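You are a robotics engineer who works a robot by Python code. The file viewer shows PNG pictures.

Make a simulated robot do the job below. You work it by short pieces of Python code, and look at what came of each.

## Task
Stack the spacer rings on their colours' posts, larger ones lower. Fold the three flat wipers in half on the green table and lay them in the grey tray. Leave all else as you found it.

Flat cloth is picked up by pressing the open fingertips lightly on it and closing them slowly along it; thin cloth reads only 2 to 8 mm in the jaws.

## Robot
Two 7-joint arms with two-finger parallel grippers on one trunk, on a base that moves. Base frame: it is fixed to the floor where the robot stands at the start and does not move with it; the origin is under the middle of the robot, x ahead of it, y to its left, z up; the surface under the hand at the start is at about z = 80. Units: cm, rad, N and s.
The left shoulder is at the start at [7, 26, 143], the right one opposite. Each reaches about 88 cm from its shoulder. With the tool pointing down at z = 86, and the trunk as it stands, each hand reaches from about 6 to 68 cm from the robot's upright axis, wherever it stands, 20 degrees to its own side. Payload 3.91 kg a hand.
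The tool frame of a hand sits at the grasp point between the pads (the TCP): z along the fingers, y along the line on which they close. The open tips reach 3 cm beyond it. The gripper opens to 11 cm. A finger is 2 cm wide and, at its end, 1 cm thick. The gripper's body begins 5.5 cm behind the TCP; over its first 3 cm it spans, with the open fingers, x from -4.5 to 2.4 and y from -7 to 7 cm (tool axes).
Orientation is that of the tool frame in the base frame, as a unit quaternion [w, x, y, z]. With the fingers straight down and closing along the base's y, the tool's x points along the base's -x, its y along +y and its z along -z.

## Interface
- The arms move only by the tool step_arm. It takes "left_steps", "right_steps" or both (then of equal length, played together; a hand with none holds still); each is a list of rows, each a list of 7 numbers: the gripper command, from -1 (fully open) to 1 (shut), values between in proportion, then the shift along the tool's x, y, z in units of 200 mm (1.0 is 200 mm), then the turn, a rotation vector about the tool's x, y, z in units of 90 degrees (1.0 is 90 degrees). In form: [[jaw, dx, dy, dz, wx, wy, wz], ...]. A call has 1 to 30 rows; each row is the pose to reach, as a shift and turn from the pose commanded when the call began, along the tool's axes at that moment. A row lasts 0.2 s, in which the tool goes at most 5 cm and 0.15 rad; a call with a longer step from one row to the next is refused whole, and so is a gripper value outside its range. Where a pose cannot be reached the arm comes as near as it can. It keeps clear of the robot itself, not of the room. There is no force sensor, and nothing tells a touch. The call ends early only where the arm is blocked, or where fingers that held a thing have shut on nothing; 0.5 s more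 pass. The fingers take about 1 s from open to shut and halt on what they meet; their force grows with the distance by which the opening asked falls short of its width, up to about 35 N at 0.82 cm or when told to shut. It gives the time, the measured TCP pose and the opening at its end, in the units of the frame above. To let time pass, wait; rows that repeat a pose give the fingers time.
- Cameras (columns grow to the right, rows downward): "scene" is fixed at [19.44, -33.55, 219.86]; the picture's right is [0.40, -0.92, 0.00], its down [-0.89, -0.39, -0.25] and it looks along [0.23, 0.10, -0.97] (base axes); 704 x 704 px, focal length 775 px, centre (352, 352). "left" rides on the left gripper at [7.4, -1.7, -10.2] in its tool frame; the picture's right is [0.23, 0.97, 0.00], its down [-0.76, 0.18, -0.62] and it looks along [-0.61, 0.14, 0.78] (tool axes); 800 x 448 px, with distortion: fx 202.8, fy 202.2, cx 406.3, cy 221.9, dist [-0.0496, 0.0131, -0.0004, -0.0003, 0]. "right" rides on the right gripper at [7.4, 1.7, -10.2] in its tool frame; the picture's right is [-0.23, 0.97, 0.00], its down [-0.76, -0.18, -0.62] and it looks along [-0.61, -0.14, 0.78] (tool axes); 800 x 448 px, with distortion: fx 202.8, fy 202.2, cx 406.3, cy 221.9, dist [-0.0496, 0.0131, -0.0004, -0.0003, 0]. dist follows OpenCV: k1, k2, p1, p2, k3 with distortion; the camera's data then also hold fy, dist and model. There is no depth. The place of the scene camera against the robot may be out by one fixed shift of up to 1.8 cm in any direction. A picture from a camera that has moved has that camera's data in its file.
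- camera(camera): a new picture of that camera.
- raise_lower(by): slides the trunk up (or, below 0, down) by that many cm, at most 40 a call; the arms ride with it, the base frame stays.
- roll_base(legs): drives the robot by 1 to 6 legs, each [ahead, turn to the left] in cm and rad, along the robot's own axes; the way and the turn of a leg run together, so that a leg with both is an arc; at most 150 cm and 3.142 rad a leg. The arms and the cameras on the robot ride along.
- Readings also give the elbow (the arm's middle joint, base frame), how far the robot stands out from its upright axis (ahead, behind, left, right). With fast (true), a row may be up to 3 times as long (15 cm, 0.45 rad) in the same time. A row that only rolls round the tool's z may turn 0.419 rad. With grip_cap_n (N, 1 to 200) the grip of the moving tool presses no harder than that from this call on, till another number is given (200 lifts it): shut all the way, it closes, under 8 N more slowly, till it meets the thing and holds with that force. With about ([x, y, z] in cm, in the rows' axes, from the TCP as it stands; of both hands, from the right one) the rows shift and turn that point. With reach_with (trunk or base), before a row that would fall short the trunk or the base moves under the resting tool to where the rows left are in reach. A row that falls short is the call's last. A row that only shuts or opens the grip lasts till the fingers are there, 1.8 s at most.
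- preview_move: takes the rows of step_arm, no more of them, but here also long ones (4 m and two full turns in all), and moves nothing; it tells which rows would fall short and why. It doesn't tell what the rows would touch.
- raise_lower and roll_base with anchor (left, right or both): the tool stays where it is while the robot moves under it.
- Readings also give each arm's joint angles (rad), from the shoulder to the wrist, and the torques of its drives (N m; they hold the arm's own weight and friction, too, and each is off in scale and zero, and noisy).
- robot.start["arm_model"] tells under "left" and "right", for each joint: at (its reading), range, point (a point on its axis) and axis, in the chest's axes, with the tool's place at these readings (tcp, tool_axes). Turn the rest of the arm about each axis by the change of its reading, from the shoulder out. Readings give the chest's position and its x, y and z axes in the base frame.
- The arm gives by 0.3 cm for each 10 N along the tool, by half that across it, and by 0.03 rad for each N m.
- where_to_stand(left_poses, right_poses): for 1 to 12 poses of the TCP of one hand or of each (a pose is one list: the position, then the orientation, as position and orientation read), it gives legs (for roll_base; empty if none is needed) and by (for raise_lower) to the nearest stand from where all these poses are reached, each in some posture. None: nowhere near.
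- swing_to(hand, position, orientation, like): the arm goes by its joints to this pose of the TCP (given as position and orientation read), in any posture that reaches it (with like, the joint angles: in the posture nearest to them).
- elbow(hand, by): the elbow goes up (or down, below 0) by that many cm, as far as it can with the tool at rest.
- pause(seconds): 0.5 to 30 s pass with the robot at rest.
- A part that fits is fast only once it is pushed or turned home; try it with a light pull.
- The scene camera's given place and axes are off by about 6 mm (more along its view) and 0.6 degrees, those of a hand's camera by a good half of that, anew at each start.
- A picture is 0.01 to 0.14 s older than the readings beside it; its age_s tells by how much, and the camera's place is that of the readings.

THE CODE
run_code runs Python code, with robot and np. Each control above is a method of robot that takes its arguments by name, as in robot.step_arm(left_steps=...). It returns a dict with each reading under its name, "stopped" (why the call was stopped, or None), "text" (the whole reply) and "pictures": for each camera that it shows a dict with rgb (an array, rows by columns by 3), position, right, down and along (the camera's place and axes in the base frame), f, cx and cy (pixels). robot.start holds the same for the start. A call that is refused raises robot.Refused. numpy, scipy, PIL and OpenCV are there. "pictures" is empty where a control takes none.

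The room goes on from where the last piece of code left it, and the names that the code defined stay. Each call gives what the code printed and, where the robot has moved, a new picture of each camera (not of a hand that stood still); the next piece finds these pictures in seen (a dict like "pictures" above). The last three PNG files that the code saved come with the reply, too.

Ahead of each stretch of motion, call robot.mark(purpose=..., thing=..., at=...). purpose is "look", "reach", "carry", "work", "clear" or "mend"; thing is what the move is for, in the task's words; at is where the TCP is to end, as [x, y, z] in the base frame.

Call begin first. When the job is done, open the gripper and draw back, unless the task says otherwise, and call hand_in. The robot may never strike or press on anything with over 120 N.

Request:
begin()

```text
The code runs in /workdir/runs/start0.
clock: 0.0
left_position: [53.35, 18.92, 95.21]
left_orientation: [0.001, 0.004, 1.0, 0.001]
left_width: 11.0
left_joint angles: [0.354, -0.063, -0.113, 1.491, -0.08, -1.848, 0.197]
left_joint torques: [24.17, -2.13, -0.39, 4.74, 0.02, -0.07, -0.04]
left_elbow: [23.0, 23.3, 108.7]
right_position: [56.86, -27.75, 96.05]
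right_orientation: [-0.001, 0.001, 1.0, 0.0]
right_width: 11.0
right_joint angles: [0.468, -0.03, 0.206, 1.354, -0.464, -1.836, 0.279]
right_joint torques: [17.35, -0.41, 0.49, 6.99, 0.07, -0.1, -0.19]
right_elbow: [26.8, -25.5, 110.6]
trunk travel left (down, up): [-94.0, 0.0]
robot x, y, heading: [0.19, 0.28, 0.001]
stands out: [62.0, 28.0, 32.0, 35.0]
chest position: [0.02, 0.0, 142.99]
chest axes: [[1.0, 0.0, -0.0002], [0.0, 1.0, 0.0], [0.0002, 0.0, 1.0]]
at 0 s; pictures: scene, right, left
```

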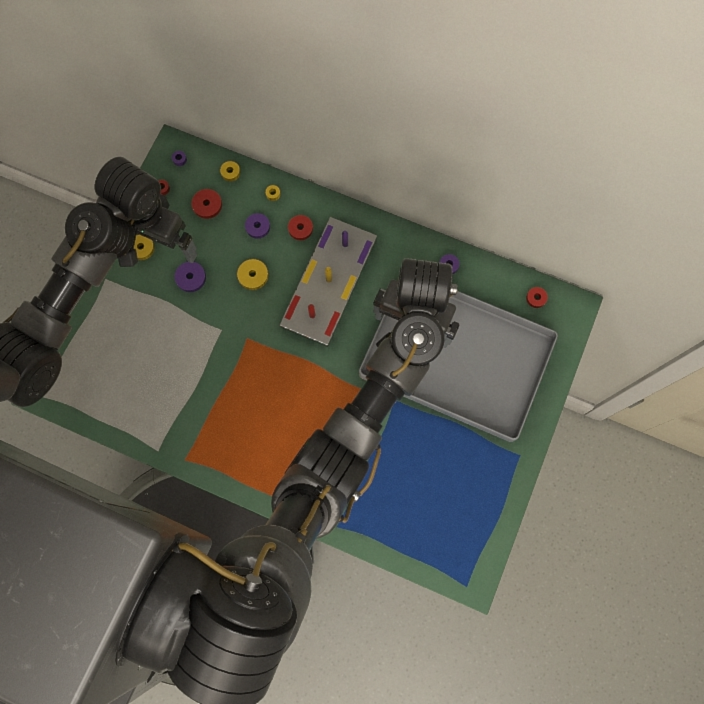

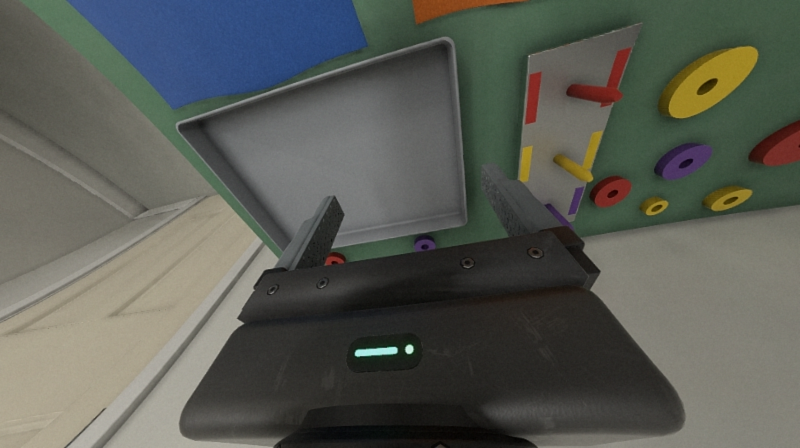

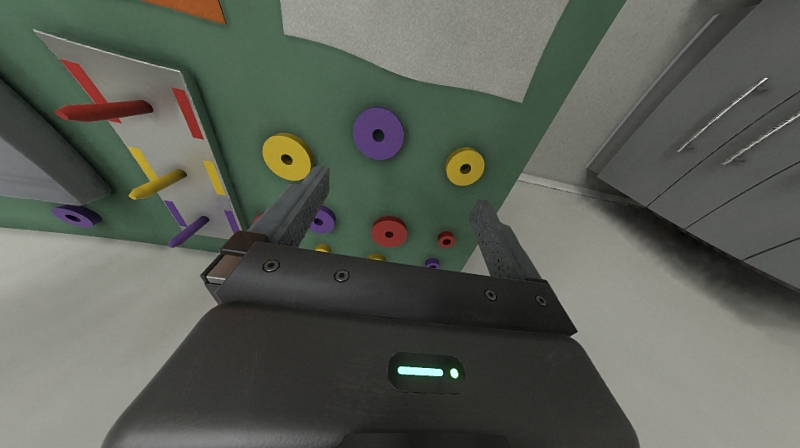

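```python
import pickle, os, cv2
from PIL import Image
S=robot.start
print(S.keys())
for k,v in S.items():
    if k not in('pictures','text'): print(k,v)
for c,p in S['pictures'].items():
    print(c,{k:v for k,v in p.items() if k!='rgb'})
im=Image.fromarray(S['pictures']['scene']['rgb'])
im.crop((100,100,400,400)).resize((1200,1200),Image.BICUBIC).save('a.png')
im.crop((320,200,640,520)).resize((1200,1200),Image.BICUBIC).save('b.png')
Image.fromarray(S['pictures']['left']['rgb']).resize((1600,896),Image.BICUBIC).save('c.png')
```

```text
dict_keys(['stopped', 'text', 'clock', 'left_position', 'left_orientation', 'left_width', 'left_joint angles', 'left_joint torques', 'left_elbow', 'right_position', 'right_orientation', 'right_width', 'right_joint angles', 'right_joint torques', 'right_elbow', 'trunk travel left (down, up)', 'robot x, y, heading', 'stands out', 'chest position', 'chest axes', 'pictures', 'arm_model'])
stopped None
clock 0.0
left_position [53.35, 18.92, 95.21]
left_orientation [0.001, 0.004, 1.0, 0.001]
left_width 11.0
left_joint angles [0.354, -0.063, -0.113, 1.491, -0.08, -1.848, 0.197]
left_joint torques [24.17, -2.13, -0.39, 4.74, 0.02, -0.07, -0.04]
left_elbow [23.0, 23.3, 108.7]
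right_position [56.86, -27.75, 96.05]
right_orientation [-0.001, 0.001, 1.0, 0.0]
right_width 11.0
right_joint angles [0.468, -0.03, 0.206, 1.354, -0.464, -1.836, 0.279]
right_joint torques [17.35, -0.41, 0.49, 6.99, 0.07, -0.1, -0.19]
right_elbow [26.8, -25.5, 110.6]
trunk travel left (down, up) [-94.0, 0.0]
robot x, y, heading [0.19, 0.28, 0.001]
stands out [62.0, 28.0, 32.0, 35.0]
chest position [0.02, 0.0, 142.99]
chest axes [[1.0, 0.0, -0.0002], [0.0, 1.0, 0.0], [0.0002, 0.0, 1.0]]
arm_model {'left': {'at': [0.355, -0.06301, -0.11275, 1.48999, -0.07959, -1.84848, 0.1974], 'range': [[-1.15192, 2.96706], [-0.40143, 2.56563], [-2.56563, 2.56563], [0.03491, 2.51327], [-1.46608, 1.46608], [-2.00713, 2.00713], [-3.00197, 3.00197]], 'point': [[6.98, 18.78, 0.01], [6.98, 26.02, 0.01], [10.92, 25.3, -10.62], [22.99, 23.29, -34.31], [45.97, 20.4, -30.9], [53.27, 18.89, -28.76], [53.28, 18.9, -34.26]], 'axis': [[0.0, -1.0, 0.0], [0.9376, 0.0, 0.3477], [-0.347, 0.063, 0.9357], [-0.1273, -0.9917, 0.0196], [-0.2709, 0.0537, 0.9611], [-0.2028, -0.9792, -0.0024], [-0.0025, -0.0019, 1.0]], 'slides': [False, False, False, False, False, False, False], 'tcp': [53.31, 18.92, -47.76], 'tool_axes': [[-1.0, 0.0068, -0.0025], [0.0068, 1.0, 0.002], [0.0025, 0.0019, -1.0]]}, 'right': {'at': [0.46792, -0.02915, 0.20595, 1.35403, -0.46391, -1.83678, 0.27943], 'range': [[-1.15192, 2.96706], [-0.40143, 2.56563], [-2.56563, 2.56563], [0.03491, 2.51327], [-1.46608, 1.46608], [-2.00713, 2.00713], [-3.00197, 3.00197]], 'point': [[6.98, -18.77, 0.01], [6.98, -26.01, 0.01], [12.1, -25.68, -10.12], [26.76, -25.54, -32.39], [49.65, -29.8, -29.95], [56.84, -27.75, -27.92], [56.84, -27.75, -33.42]], 'axis': [[0.0, -1.0, 0.0], [-0.8924, 0.0, -0.4512], [0.451, 0.0291, -0.8921], [-0.1696, -0.9785, -0.1177], [0.2519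, 0.0724, -0.965], [0.2747, -0.9615, -0.0005], [-0.0009, 0.0002, -1.0]], 'slides': [False, False, False, False, False, False, False], 'tcp': [56.83, -27.75, -46.92], 'tool_axes': [[-1.0, 0.0012, 0.0009], [0.0012, 1.0, 0.0002], [-0.0009, 0.0002, -1.0]]}}
scene {'position': array([ 19.44, -33.55, 219.86]), 'right': array([ 0.4002, -0.9164,  0.    ]), 'down': array([-0.8882, -0.3879, -0.2464]), 'along': array([ 0.2258,  0.0986, -0.9692]), 'f': 775.4, 'cx': 352.0, 'cy': 352.0, 'age_s': 0.035}
right {'position': array([ 49.45, -25.95, 106.25]), 'right': array([0.2268, 0.9739, 0.0014]), 'down': array([ 0.7624, -0.1785,  0.6219]), 'along': array([ 0.606 , -0.1401, -0.783 ]), 'f': 202.8, 'cx': 406.3, 'cy': 221.9, 'fy': 202.2, 'dist': array([-0.0496,  0.0131, -0.0004, -0.0003,  0.    ]), 'model': 'radial', 'age_s': 0.02}
left {'position': array([ 45.87,  17.27, 105.32]), 'right': array([-0.2222,  0.975 ,  0.0031]), 'down': array([0.7611, 0.1714, 0.6255]), 'along': array([ 0.6093,  0.1412, -0.7803]), 'f': 202.8, 'cx': 406.3, 'cy': 221.9, 'fy': 202.2, 'dist': array([-0.0496,  0.0131, -0.0004, -0.0003,  0.    ]), 'model': 'radial', 'age_s': 0.034}
at 0 s; pictures: a.png, b.png, c.png
```

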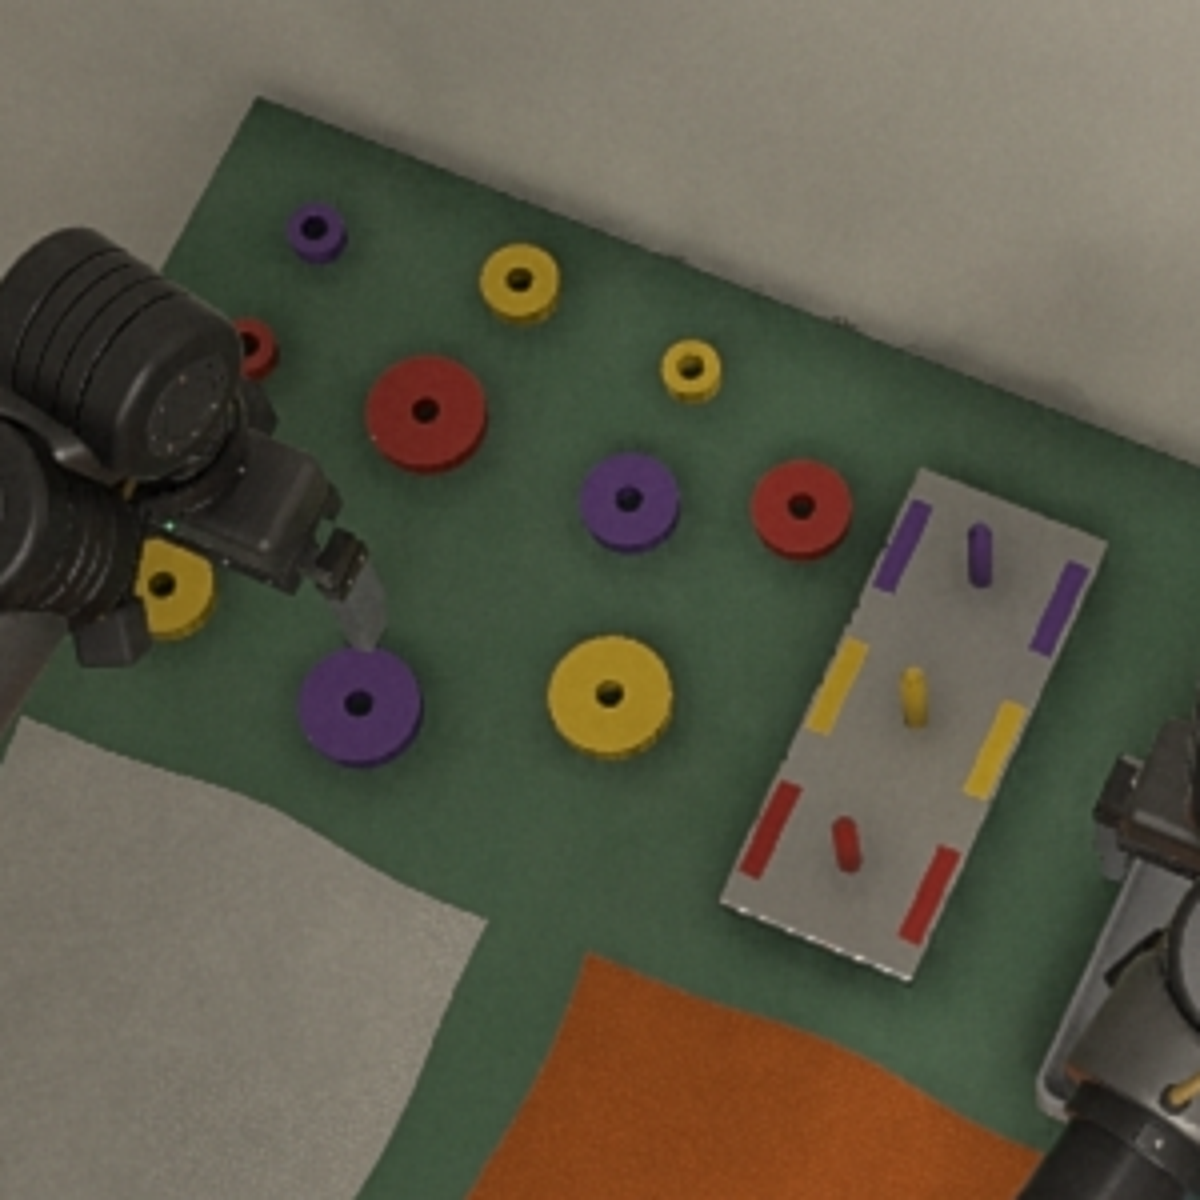

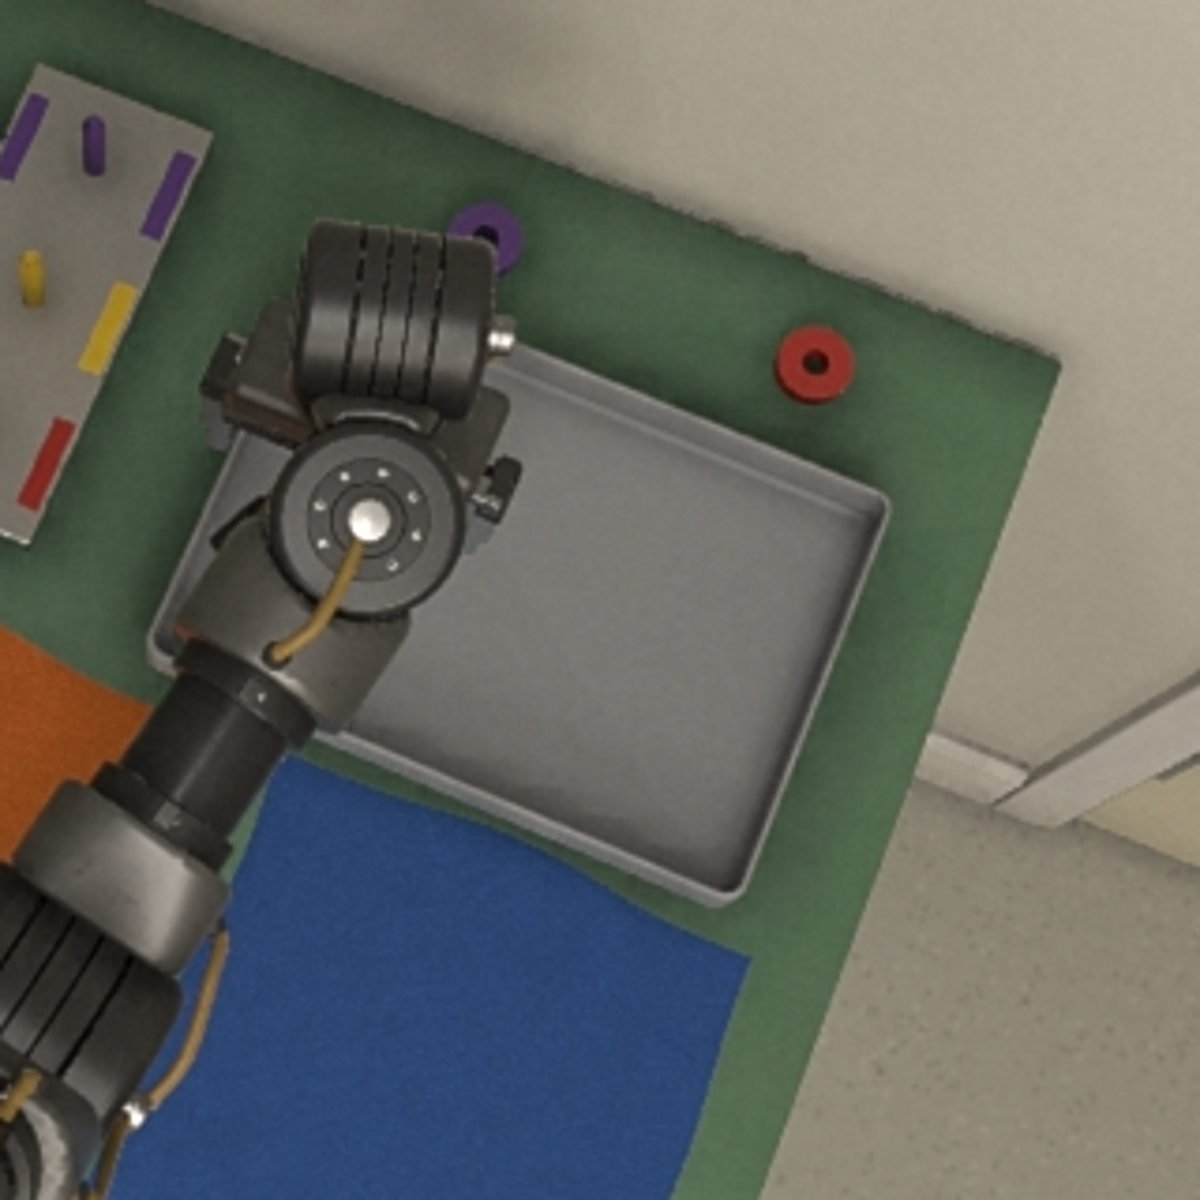

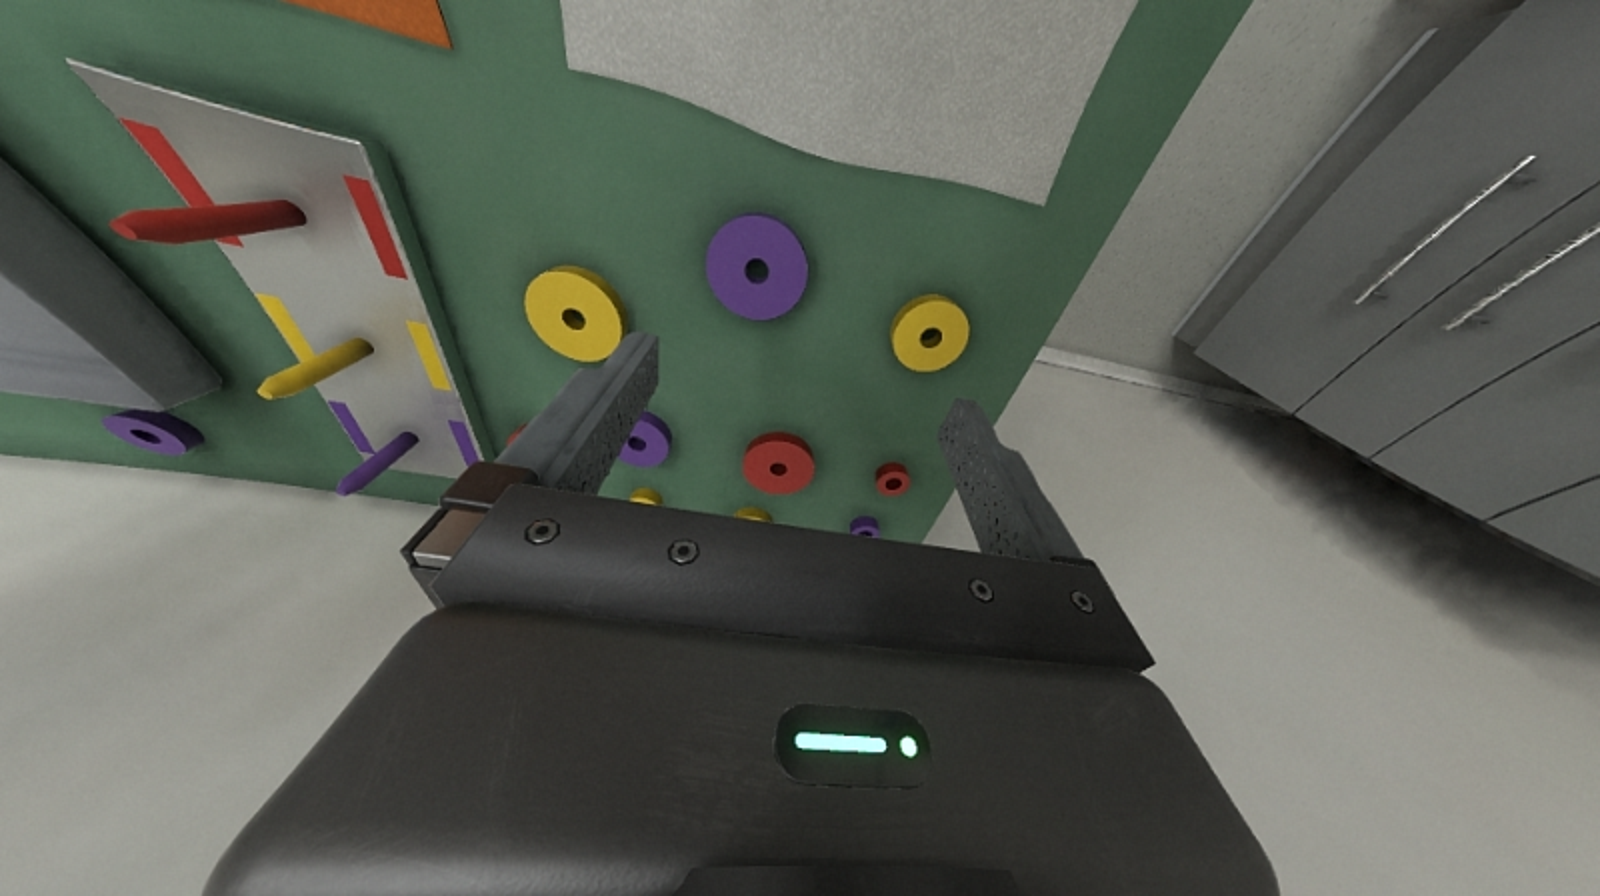

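```python
from scipy.spatial.transform import Rotation as Rot
from scipy.optimize import least_squares
def camR(p): return np.array([p['right'],p['down'],p['along']],float)
def Kd(p):
    K=np.array([[p['f'],0,p['cx']],[0,p.get('fy',p['f']),p['cy']],[0,0,1.]])
    return K,np.array(p.get('dist',np.zeros(5)),float)
def proj(p,X):
    X=np.atleast_2d(np.array(X,float)); c=(X-np.array(p['position']))@camR(p).T
    K,d=Kd(p); x=c[:,0]/c[:,2]; y=c[:,1]/c[:,2]; r2=x*x+y*y
    k=1+d[0]*r2+d[1]*r2*r2+d[4]*r2**3
    xd=x*k+2*d[2]*x*y+d[3]*(r2+2*x*x); yd=y*k+d[2]*(r2+2*y*y)+2*d[3]*x*y
    return np.stack([K[0,0]*xd+K[0,2],K[1,1]*yd+K[1,2]],1)
def ray(p,uv):
    uv=np.atleast_2d(np.array(uv,float)); K,d=Kd(p)
    n=cv2.undistortPointsIter(uv.reshape(-1,1,2),K,d,None,None,(cv2.TERM_CRITERIA_COUNT|cv2.TERM_CRITERIA_EPS,100,1e-10)).reshape(-1,2)
    r=np.c_[n,np.ones(len(n))]@np.linalg.inv(camR(p)).T
    return r/np.linalg.norm(r,axis=1,keepdims=True)
def onz(p,uv,z):
    r=ray(p,uv); o=np.array(p['position']); t=(z-o[2])/r[:,2]
    return o+r*t[:,None]
def tri(obs):
    A=np.zeros((3,3));b=np.zeros(3)
    for p,uv in obs:
        r=ray(p,uv)[0];M=np.eye(3)-np.outer(r,r);A+=M;b+=M@np.array(p['position'])
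    X=np.linalg.solve(A,b)
    return X,[np.round(proj(p,X)[0]-uv,1) for p,uv in obs]
def topview(p,z,x0,x1,y0,y1,s=12,grid=5):
    # image: up=+x, left=+y
    H=int((x1-x0)*s);W=int((y1-y0)*s)
    jj,ii=np.meshgrid(np.arange(W),np.arange(H))
    X=np.stack([x1-ii/s,y1-jj/s,np.full(ii.shape,z,float)],-1).reshape(-1,3)
    uv=proj(p,X).astype(np.float32)
    c=(X-np.array(p['position']))@camR(p).T
    bad=(c[:,2]<=0)|(np.hypot(c[:,0],c[:,1])/np.maximum(c[:,2],1e-6)>2.8)
    uv[bad]=-10
    out=cv2.remap(p['rgb'],uv[:,0].reshape(H,W),uv[:,1].reshape(H,W),cv2.INTER_CUBIC)
    out=np.ascontiguousarray(out)
    if grid:
        ov=out.copy()
        for x in np.arange(np.ceil(x0/grid)*grid,x1+.01,grid):
            i=int(round((x1-x)*s)); cv2.line(ov,(0,i),(W,i),(255,255,255),1); cv2.putText(out,'%g'%x,(2,i-2),0,0.45,(255,255,0),1);cv2.putText(ov,'%g'%x,(2,i-2),0,0.45,(255,255,0),1)
        for y in np.arange(np.ceil(y0/grid)*grid,y1+.01,grid):
            j=int(round((y1-y)*s)); cv2.line(ov,(j,0),(j,H),(255,255,255),1); cv2.putText(out,'%g'%y,(j+2,12),0,0.45,(255,255,0),1);cv2.putText(ov,'%g'%y,(j+2,12),0,0.45,(255,255,0),1)
        out=cv2.addWeighted(out,.75,ov,.25,0)
    return out
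def save(n,a): Image.fromarray(a).save(n)
def crop(p,box,s=4):
    return np.array(Image.fromarray(p['rgb']).crop(box).resize(((box[2]-box[0])*s,(box[3]-box[1])*s),Image.BICUBIC))
P0=S['pictures']
save('a.png',topview(P0['scene'],80,10,90,-75,45,s=12))
save('b.png',topview(P0['left'],80,30,90,-35,45,s=16))
save('c.png',topview(P0['right'],80,30,90,-70,30,s=14))
```

```text
at 0 s; pictures: a.png, b.png, c.png
```

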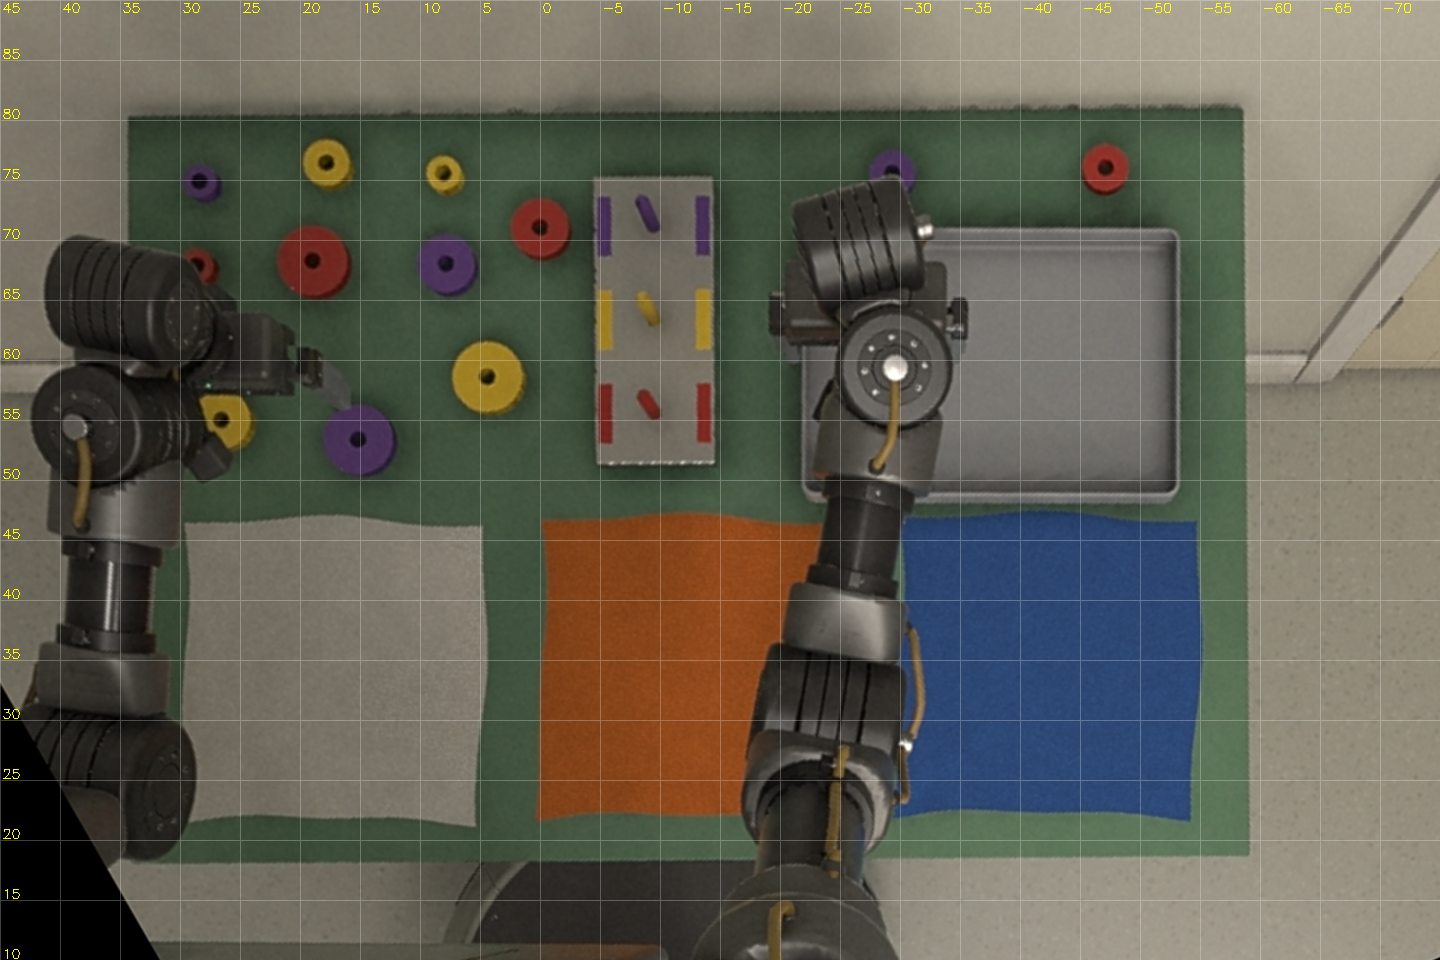

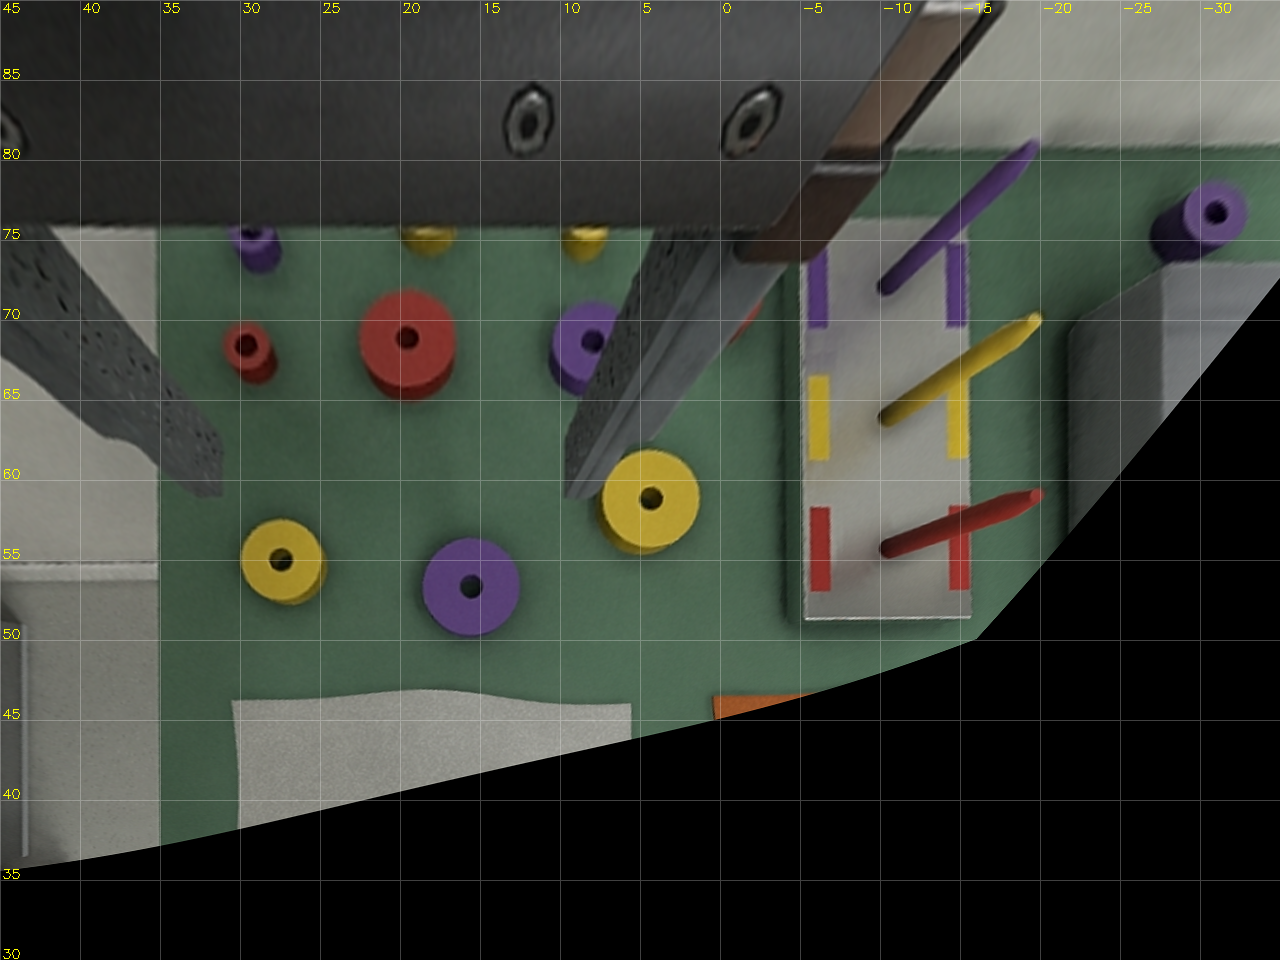

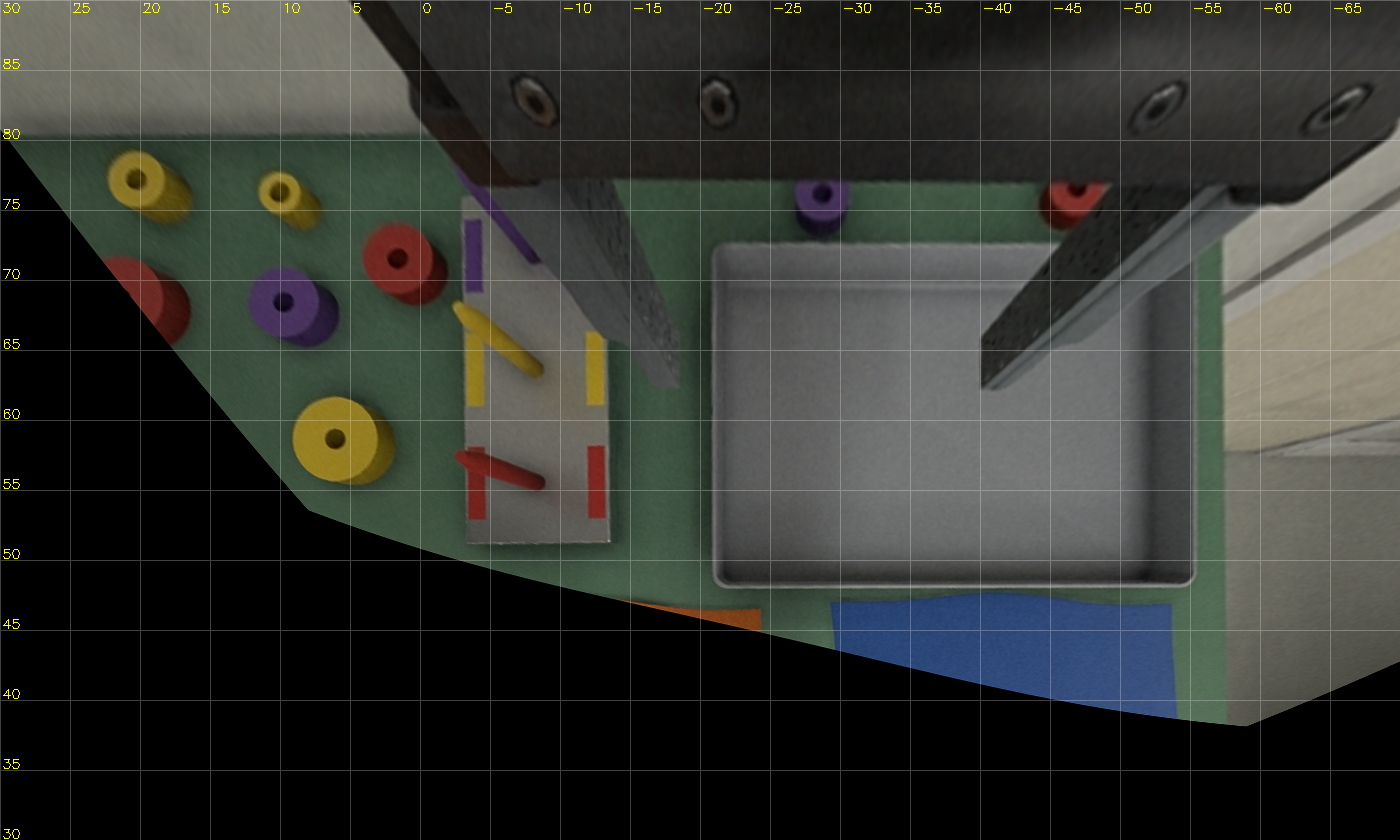

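```python
save('a.png',crop(P0['left'],(20,10,280,270),5))
save('b.png',crop(P0['right'],(500,10,800,250),5))
save('c.png',crop(P0['left'],(250,80,510,280),5))
```

```text
at 0 s; pictures: a.png, b.png, c.png
```

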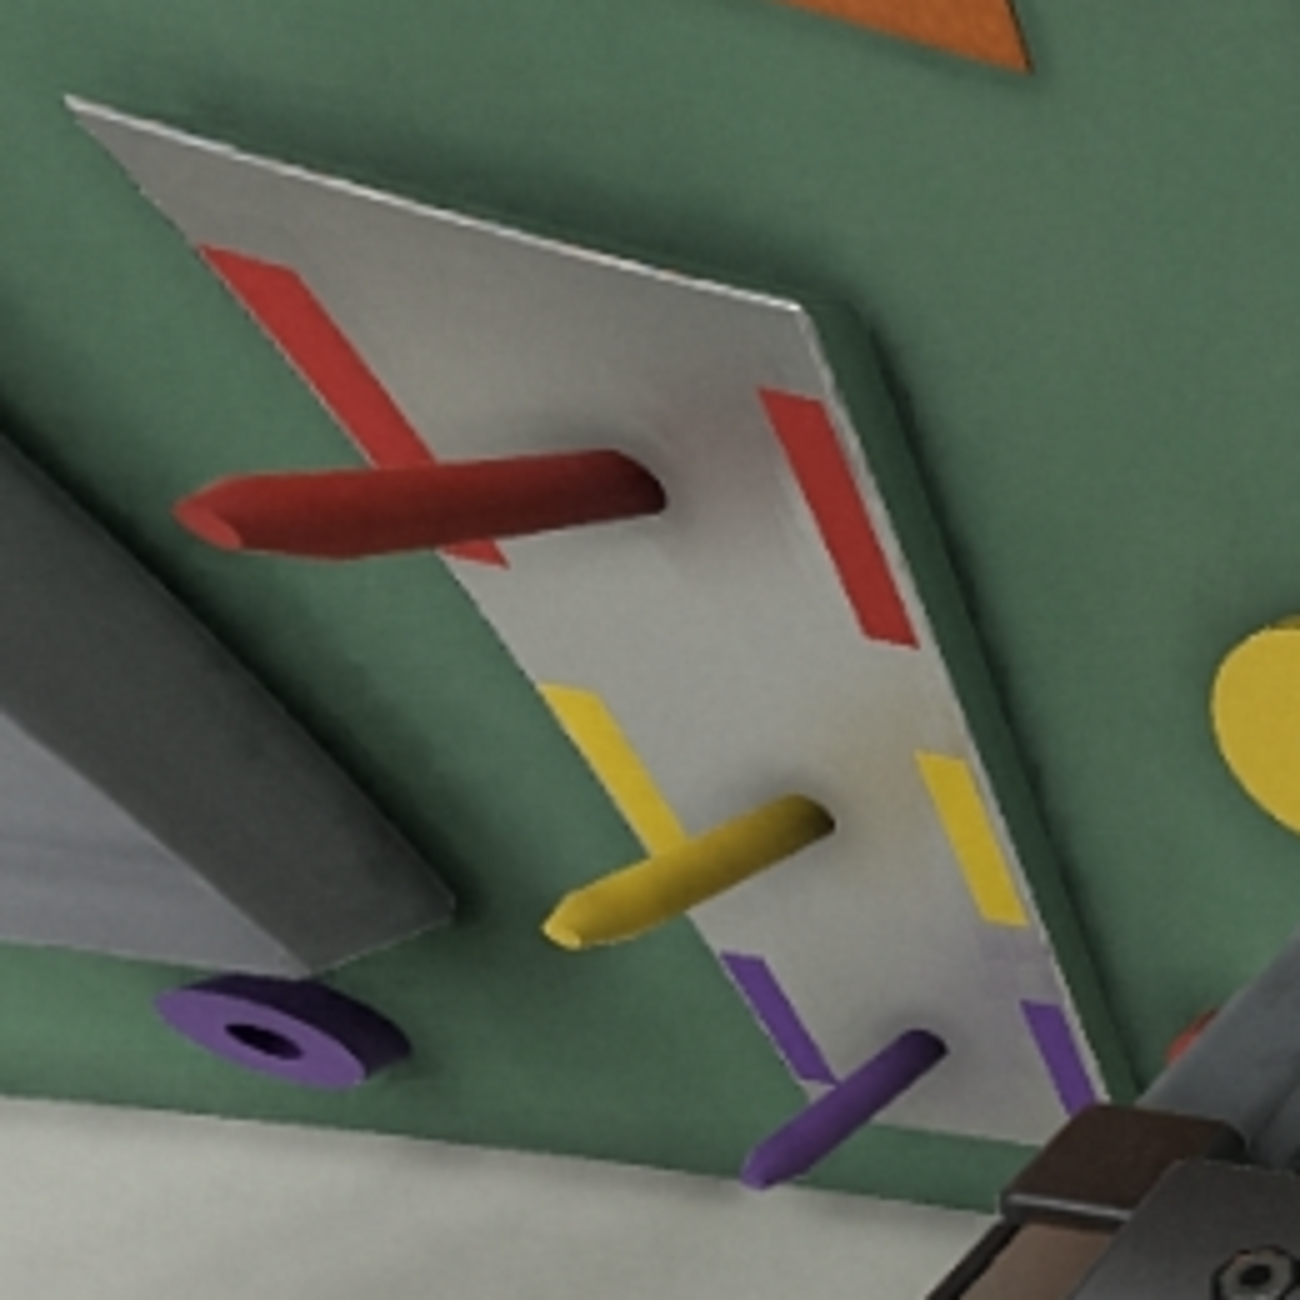

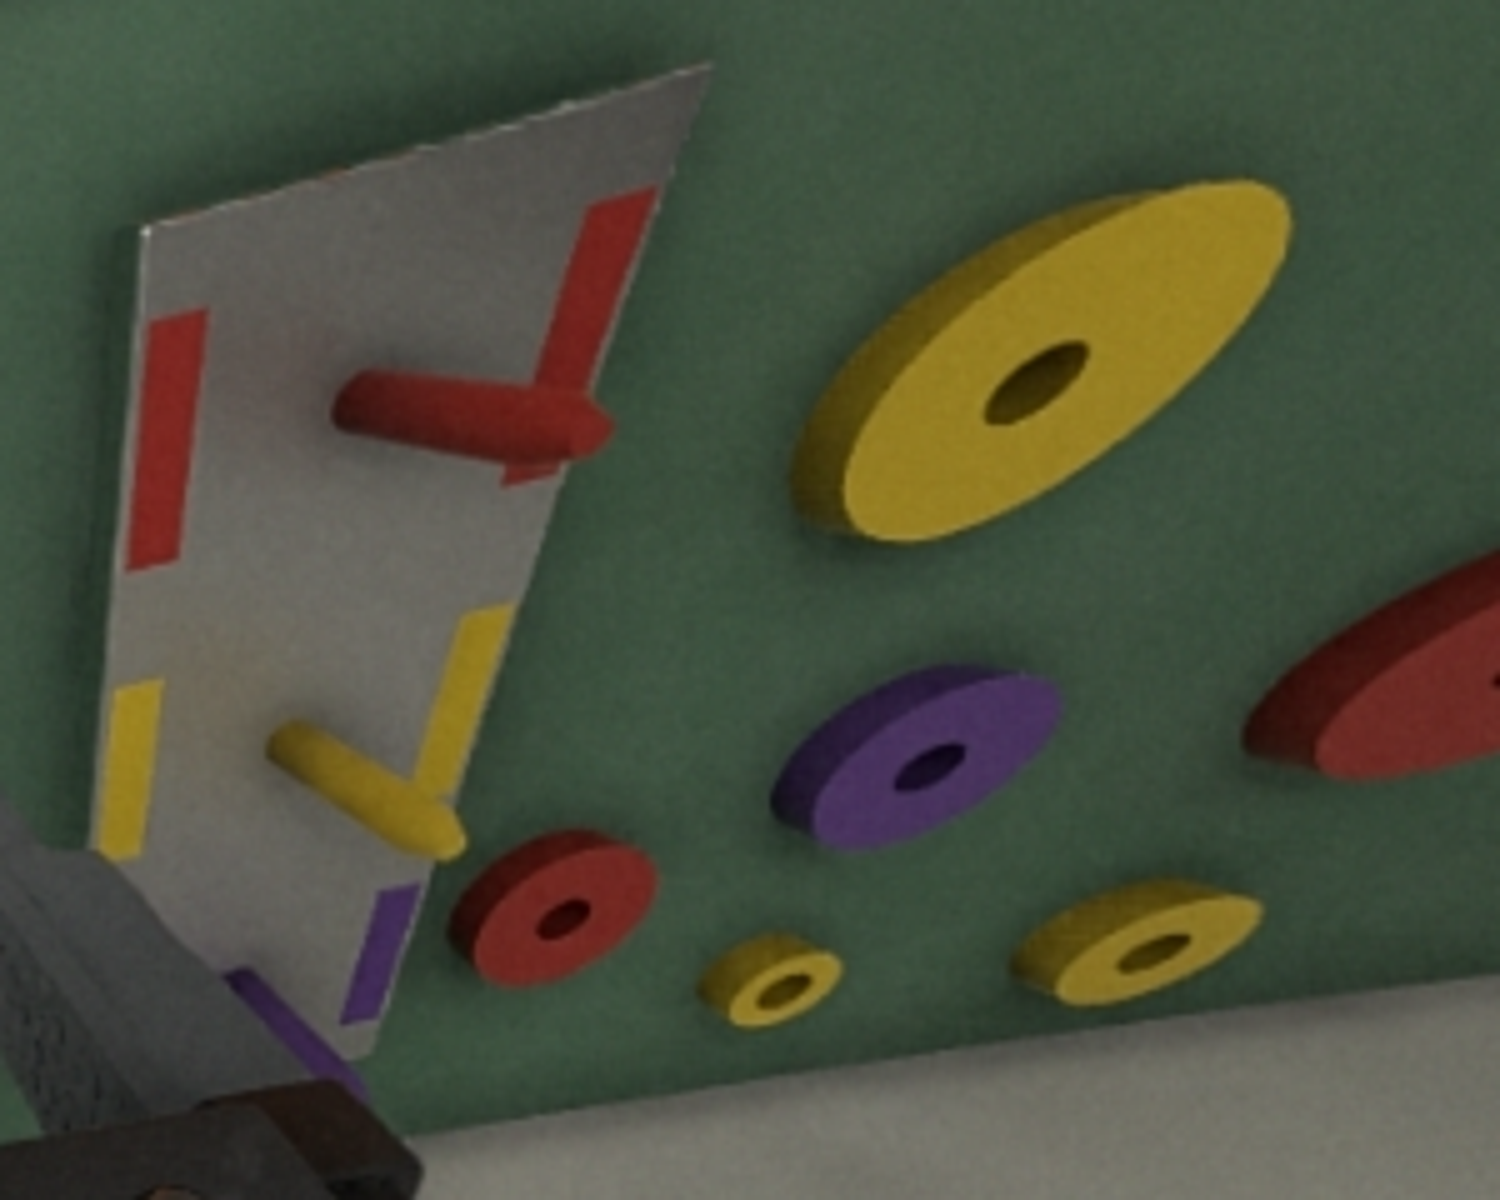

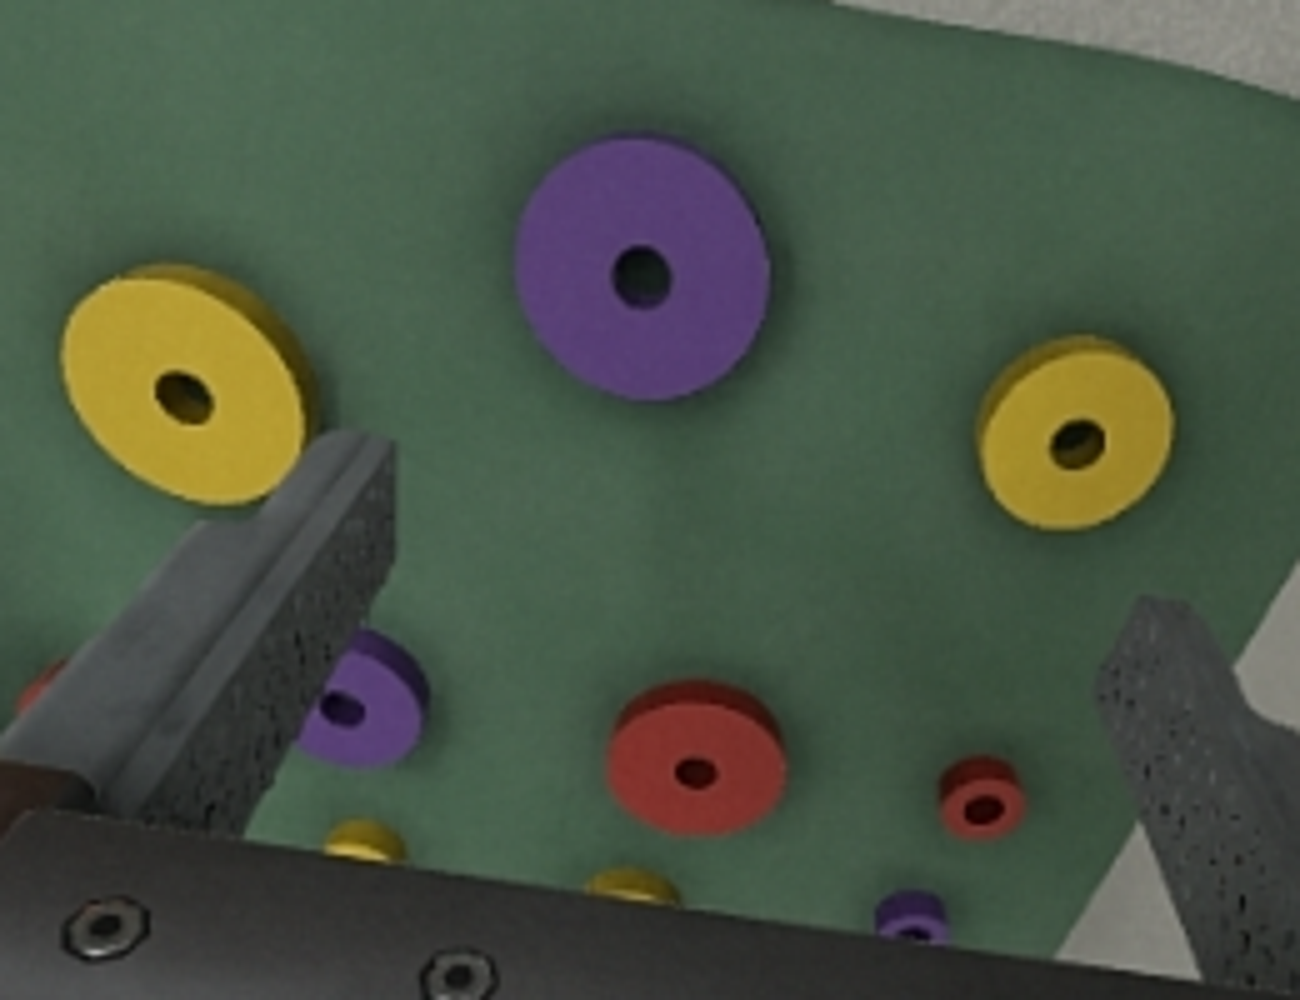

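```python
def cp(box,s,X,Y): return np.array([box[0]+X/s-.5,box[1]+Y/s-.5])
La=lambda X,Y:cp((20,10),5,X,Y); Rb=lambda X,Y:cp((500,10),5,X,Y); Lc=lambda X,Y:cp((250,80),5,X,Y)
Sa=lambda X,Y:cp((100,100),4,X,Y); Sb=lambda X,Y:cp((320,200),3.75,X,Y)
pl,pr,ps=P0['left'],P0['right'],P0['scene']
F={
'plateNL':dict(l=La(800,305),r=Rb(712,64),s=Sa(722,903)),
'plateNR':dict(l=La(66,97),r=Rb(143,230),s=Sa(912,981)),
'redL_near_in':dict(l=La(758,388),r=Rb(588,207),s=Sa(756,879)),
'redL_far_in':dict(l=La(866,637),r=Rb(502,487),s=Sa(802,789)),
'redR_near_in':dict(l=La(296,270),r=Rb(208,309),s=Sa(899,937)),
'redR_far_in':dict(l=La(509,568),r=Rb(179,558),s=Sa(941,846)),
'yelL_near_in':dict(l=La(917,753),s=Sa(824,735)),
'yelL_far_in':dict(l=La(985,921),r=Rb(462,613),s=Sa(868,645)),
'yelR_near_in':dict(l=La(597,692),r=Rb(164,679),s=Sa(965,793)),
'purL_near_in':dict(l=La(1021,1000),r=Rb(379,890),s=Sa(890,593)),
'redtip':dict(l=La(208,527),r=Rb(592,436),s=Sa(844,826)),
'yeltip':dict(l=La(562,936),r=Rb(451,846),s=Sa(913,676)),
'purtip':dict(l=La(757,1179),s=Sa(980,531)),
'Y1':dict(l=Lc(184,397),r=Rb(1037,383),s=Sa(609,692)),
'P2':dict(l=Lc(342,709),r=Rb(929,767),s=Sa(628,498)),
'P1':dict(l=Lc(642,277),s=Sa(359,703)),
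'Y2':dict(l=Lc(1078,445),s=Sa(162,584)),
'R1':dict(l=Lc(696,773),s=Sa(425,410)),
'R4':dict(l=Lc(984,809),s=Sa(248,345)),
'R2':dict(r=Rb(563,919),s=Sa(801,506)),
'Y4':dict(r=Rb(784,990),s=Sa(690,367)),
'Y3':dict(r=Rb(1153,954),s=Sa(519,279)),
'P3':dict(l=La(263,1041),s=Sb(486,237)),
'orangeFL':dict(l=La(1031,72),s=Sa(589,953)),
}
cams={'l':pl,'r':pr,'s':ps}
for k,o in F.items():
    X,e=tri([(cams[c],uv) for c,uv in o.items()])
    s=''
    if 'l' in o and 'r' in o:
        X2,e2=tri([(cams[c],o[c]) for c in 'lr']); s=str(np.round(X2,2))+str(e2)
    print(k,np.round(X,2),[tuple(x) for x in np.array(e).tolist()],s)
```

```text
plateNL [51.13 -4.65 81.02] [(-2.9, -0.0), (-5.6, 1.3), (-2.0, -0.9)] [51.11 -4.3  81.11][array([0.2, 0.7]), array([ 0.2, -0.8])]
plateNR [ 51.23 -14.38  81.07] [(-2.5, 0.1), (-3.5, 0.3), (-1.7, -0.7)] [ 51.21 -14.09  81.16][array([1. , 1.2]), array([-0. , -0.8])]
redL_near_in [52.78 -5.85 81.19] [(-1.4, -0.0), (-2.5, 0.5), (-1.0, -0.4)] [52.76 -5.67 81.24][array([0.1, 0.3]), array([ 0. , -0.3])]
redL_far_in [57.7  -5.87 81.21] [(-1.9, -0.6), (-3.1, 0.5), (-1.5, -0.9)] [57.68 -5.6  81.28][array([0., 0.]), array([-0., -0.])]
redR_near_in [ 52.86 -12.98  81.19] [(-2.4, 0.1), (-3.5, 0.6), (-1.8, -0.6)] [ 52.82 -12.69  81.27][array([0.5, 0.7]), array([-0. , -0.5])]
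redR_far_in [ 57.74 -12.93  81.25] [(-2.5, -1.2), (-3.2, 1.0), (-1.8, -1.0)] [ 57.72 -12.62  81.35][array([-0.1, -0.4]), array([0. , 0.4])]
yelL_near_in [60.71 -5.94 80.84] [(-0.3, -0.8), (0.1, -0.5)] 
yelL_far_in [63.67 -5.33 81.41] [(-3.9, -11.0), (-5.0, 25.6), (-7.5, 6.2)] [62.58 -4.58 81.59][array([ -1.8, -16.5]), array([ 5.1, 16.6])]
yelR_near_in [ 60.58 -12.88  81.18] [(-2.0, -0.6), (-3.2, 0.6), (-1.9, -1.0)] [ 60.54 -12.56  81.29][array([0., 0.]), array([-0., -0.])]
purL_near_in [68.31 -5.66 81.17] [(-1.1, -0.7), (-1.8, 0.7), (-1.4, -0.7)] [68.27 -5.44 81.23][array([ 0. , -0.4]), array([0.1, 0.4])]
redtip [55.25 -9.52 87.18] [(-5.3, -2.0), (-4.4, 1.1), (-1.4, -1.1)] [55.26 -9.21 87.22][array([-0.2, -0.5]), array([0. , 0.4])]
yeltip [63.01 -9.38 87.16] [(-2.8, -1.6), (-3.2, 1.1), (-1.7, -1.2)] [63.02 -9.07 87.22][array([ 0.1, -0.8]), array([0.2, 0.8])]
purtip [71.01 -9.49 86.77] [(-1.1, -1.7), (-0.2, -1.4)] 
Y1 [58.36  4.59 80.96] [(-1.8, -0.1), (-4.6, 1.8), (-1.8, -0.3)] [58.29  4.85 81.03][array([-0., -0.]), array([-0. ,  0.1])]
P2 [67.73  8.08 80.98] [(-1.6, -0.4), (-3.2, 0.9), (-2.1, -0.6)] [67.68  8.35 81.04][array([ 0. , -0.2]), array([0.1, 0.2])]
P1 [53.63 15.51 79.12] [(-0.0, 0.3), (-0.0, 0.2)] 
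Y2 [55.95 28.26 77.08] [(-2.0, -1.4), (-1.4, -1.2)] 
R1 [68.44 19.27 80.19] [(-1.3, -1.4), (-1.0, -1.3)] 
R4 [67.84 28.88 80.44] [(-2.6, -1.0), (-2.3, -1.1)] 
R2 [70.29 -0.25 81.7 ] [(-0.9, 1.2), (-0.8, 0.6)] 
Y4 [74.75  7.73 81.64] [(-1.1, 1.2), (-0.8, 0.7)] 
Y3 [75.65 17.33 81.69] [(-1.2, 1.1), (-0.7, 0.6)] 
P3 [ 75.45 -29.29  80.89] [(-0.7, -0.8), (0.0, -0.7)] 
orangeFL [46.66  0.   79.31] [(0.0, 1.8), (-0.4, 0.6)]
at 0 s; pictures: none, as the robot has not moved
```

```python
R0=np.diag([-1.,1,-1])
def ori(tilt=0,yaw=0,roll=0):
    # tilt>0: fingers point forward(+x) ; yaw about base z ; roll about the base x (after tilt)
    return Rot.from_euler('z',yaw,degrees=True).as_matrix()@Rot.from_euler('x',roll,degrees=True).as_matrix()@Rot.from_euler('y',-tilt,degrees=True).as_matrix()@R0
def q_of(R): q=Rot.from_matrix(R).as_quat(); return [q[3],q[0],q[1],q[2]]
def R_of(q): return Rot.from_quat([q[1],q[2],q[3],q[0]]).as_matrix()
def pose_tip(tip,R): return list(np.array(tip)-3*R[:,2])+q_of(R)
print(ori(20)[:,2])
for t in (0,15,20,25):
    Lp=[pose_tip(x,ori(t,y)) for x,y in [((53.3,15.5,80),0),((75.8,17.6,80),0),((74.5,28.5,80),0),((75,8,80),0),((70.9,-9.2,81.5),-20),((70.9,-9.2,90),-20),((55.2,-9.2,81.5),-20)]]
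    Rp=[pose_tip(x,ori(t,y)) for x,y in [((75.3,-29,80),0),((75.5,-46.7,80),-10),((70.9,-9.2,84),10),((55.2,-9.2,84),10)]]
    r=robot.where_to_stand(left_poses=Lp,right_poses=Rp); print(t,r['text'])
```

```text
[ 0.34202014  0.         -0.93969262]
0 legs: [[0.0, -0.785], [21.21, 0.0], [0.0, 1.047]]
by: -30.0
15 legs: [[0.0, -0.464], [16.77, 0.0], [0.0, 0.464]]
by: -10.0
20 legs: [[0.0, -0.464], [16.77, 0.0], [0.0, 0.464]]
by: -10.0
25 legs: [[0.0, -0.464], [16.77, 0.0], [0.0, 0.464]]
by: -20.0
at 0 s; pictures: scene
```

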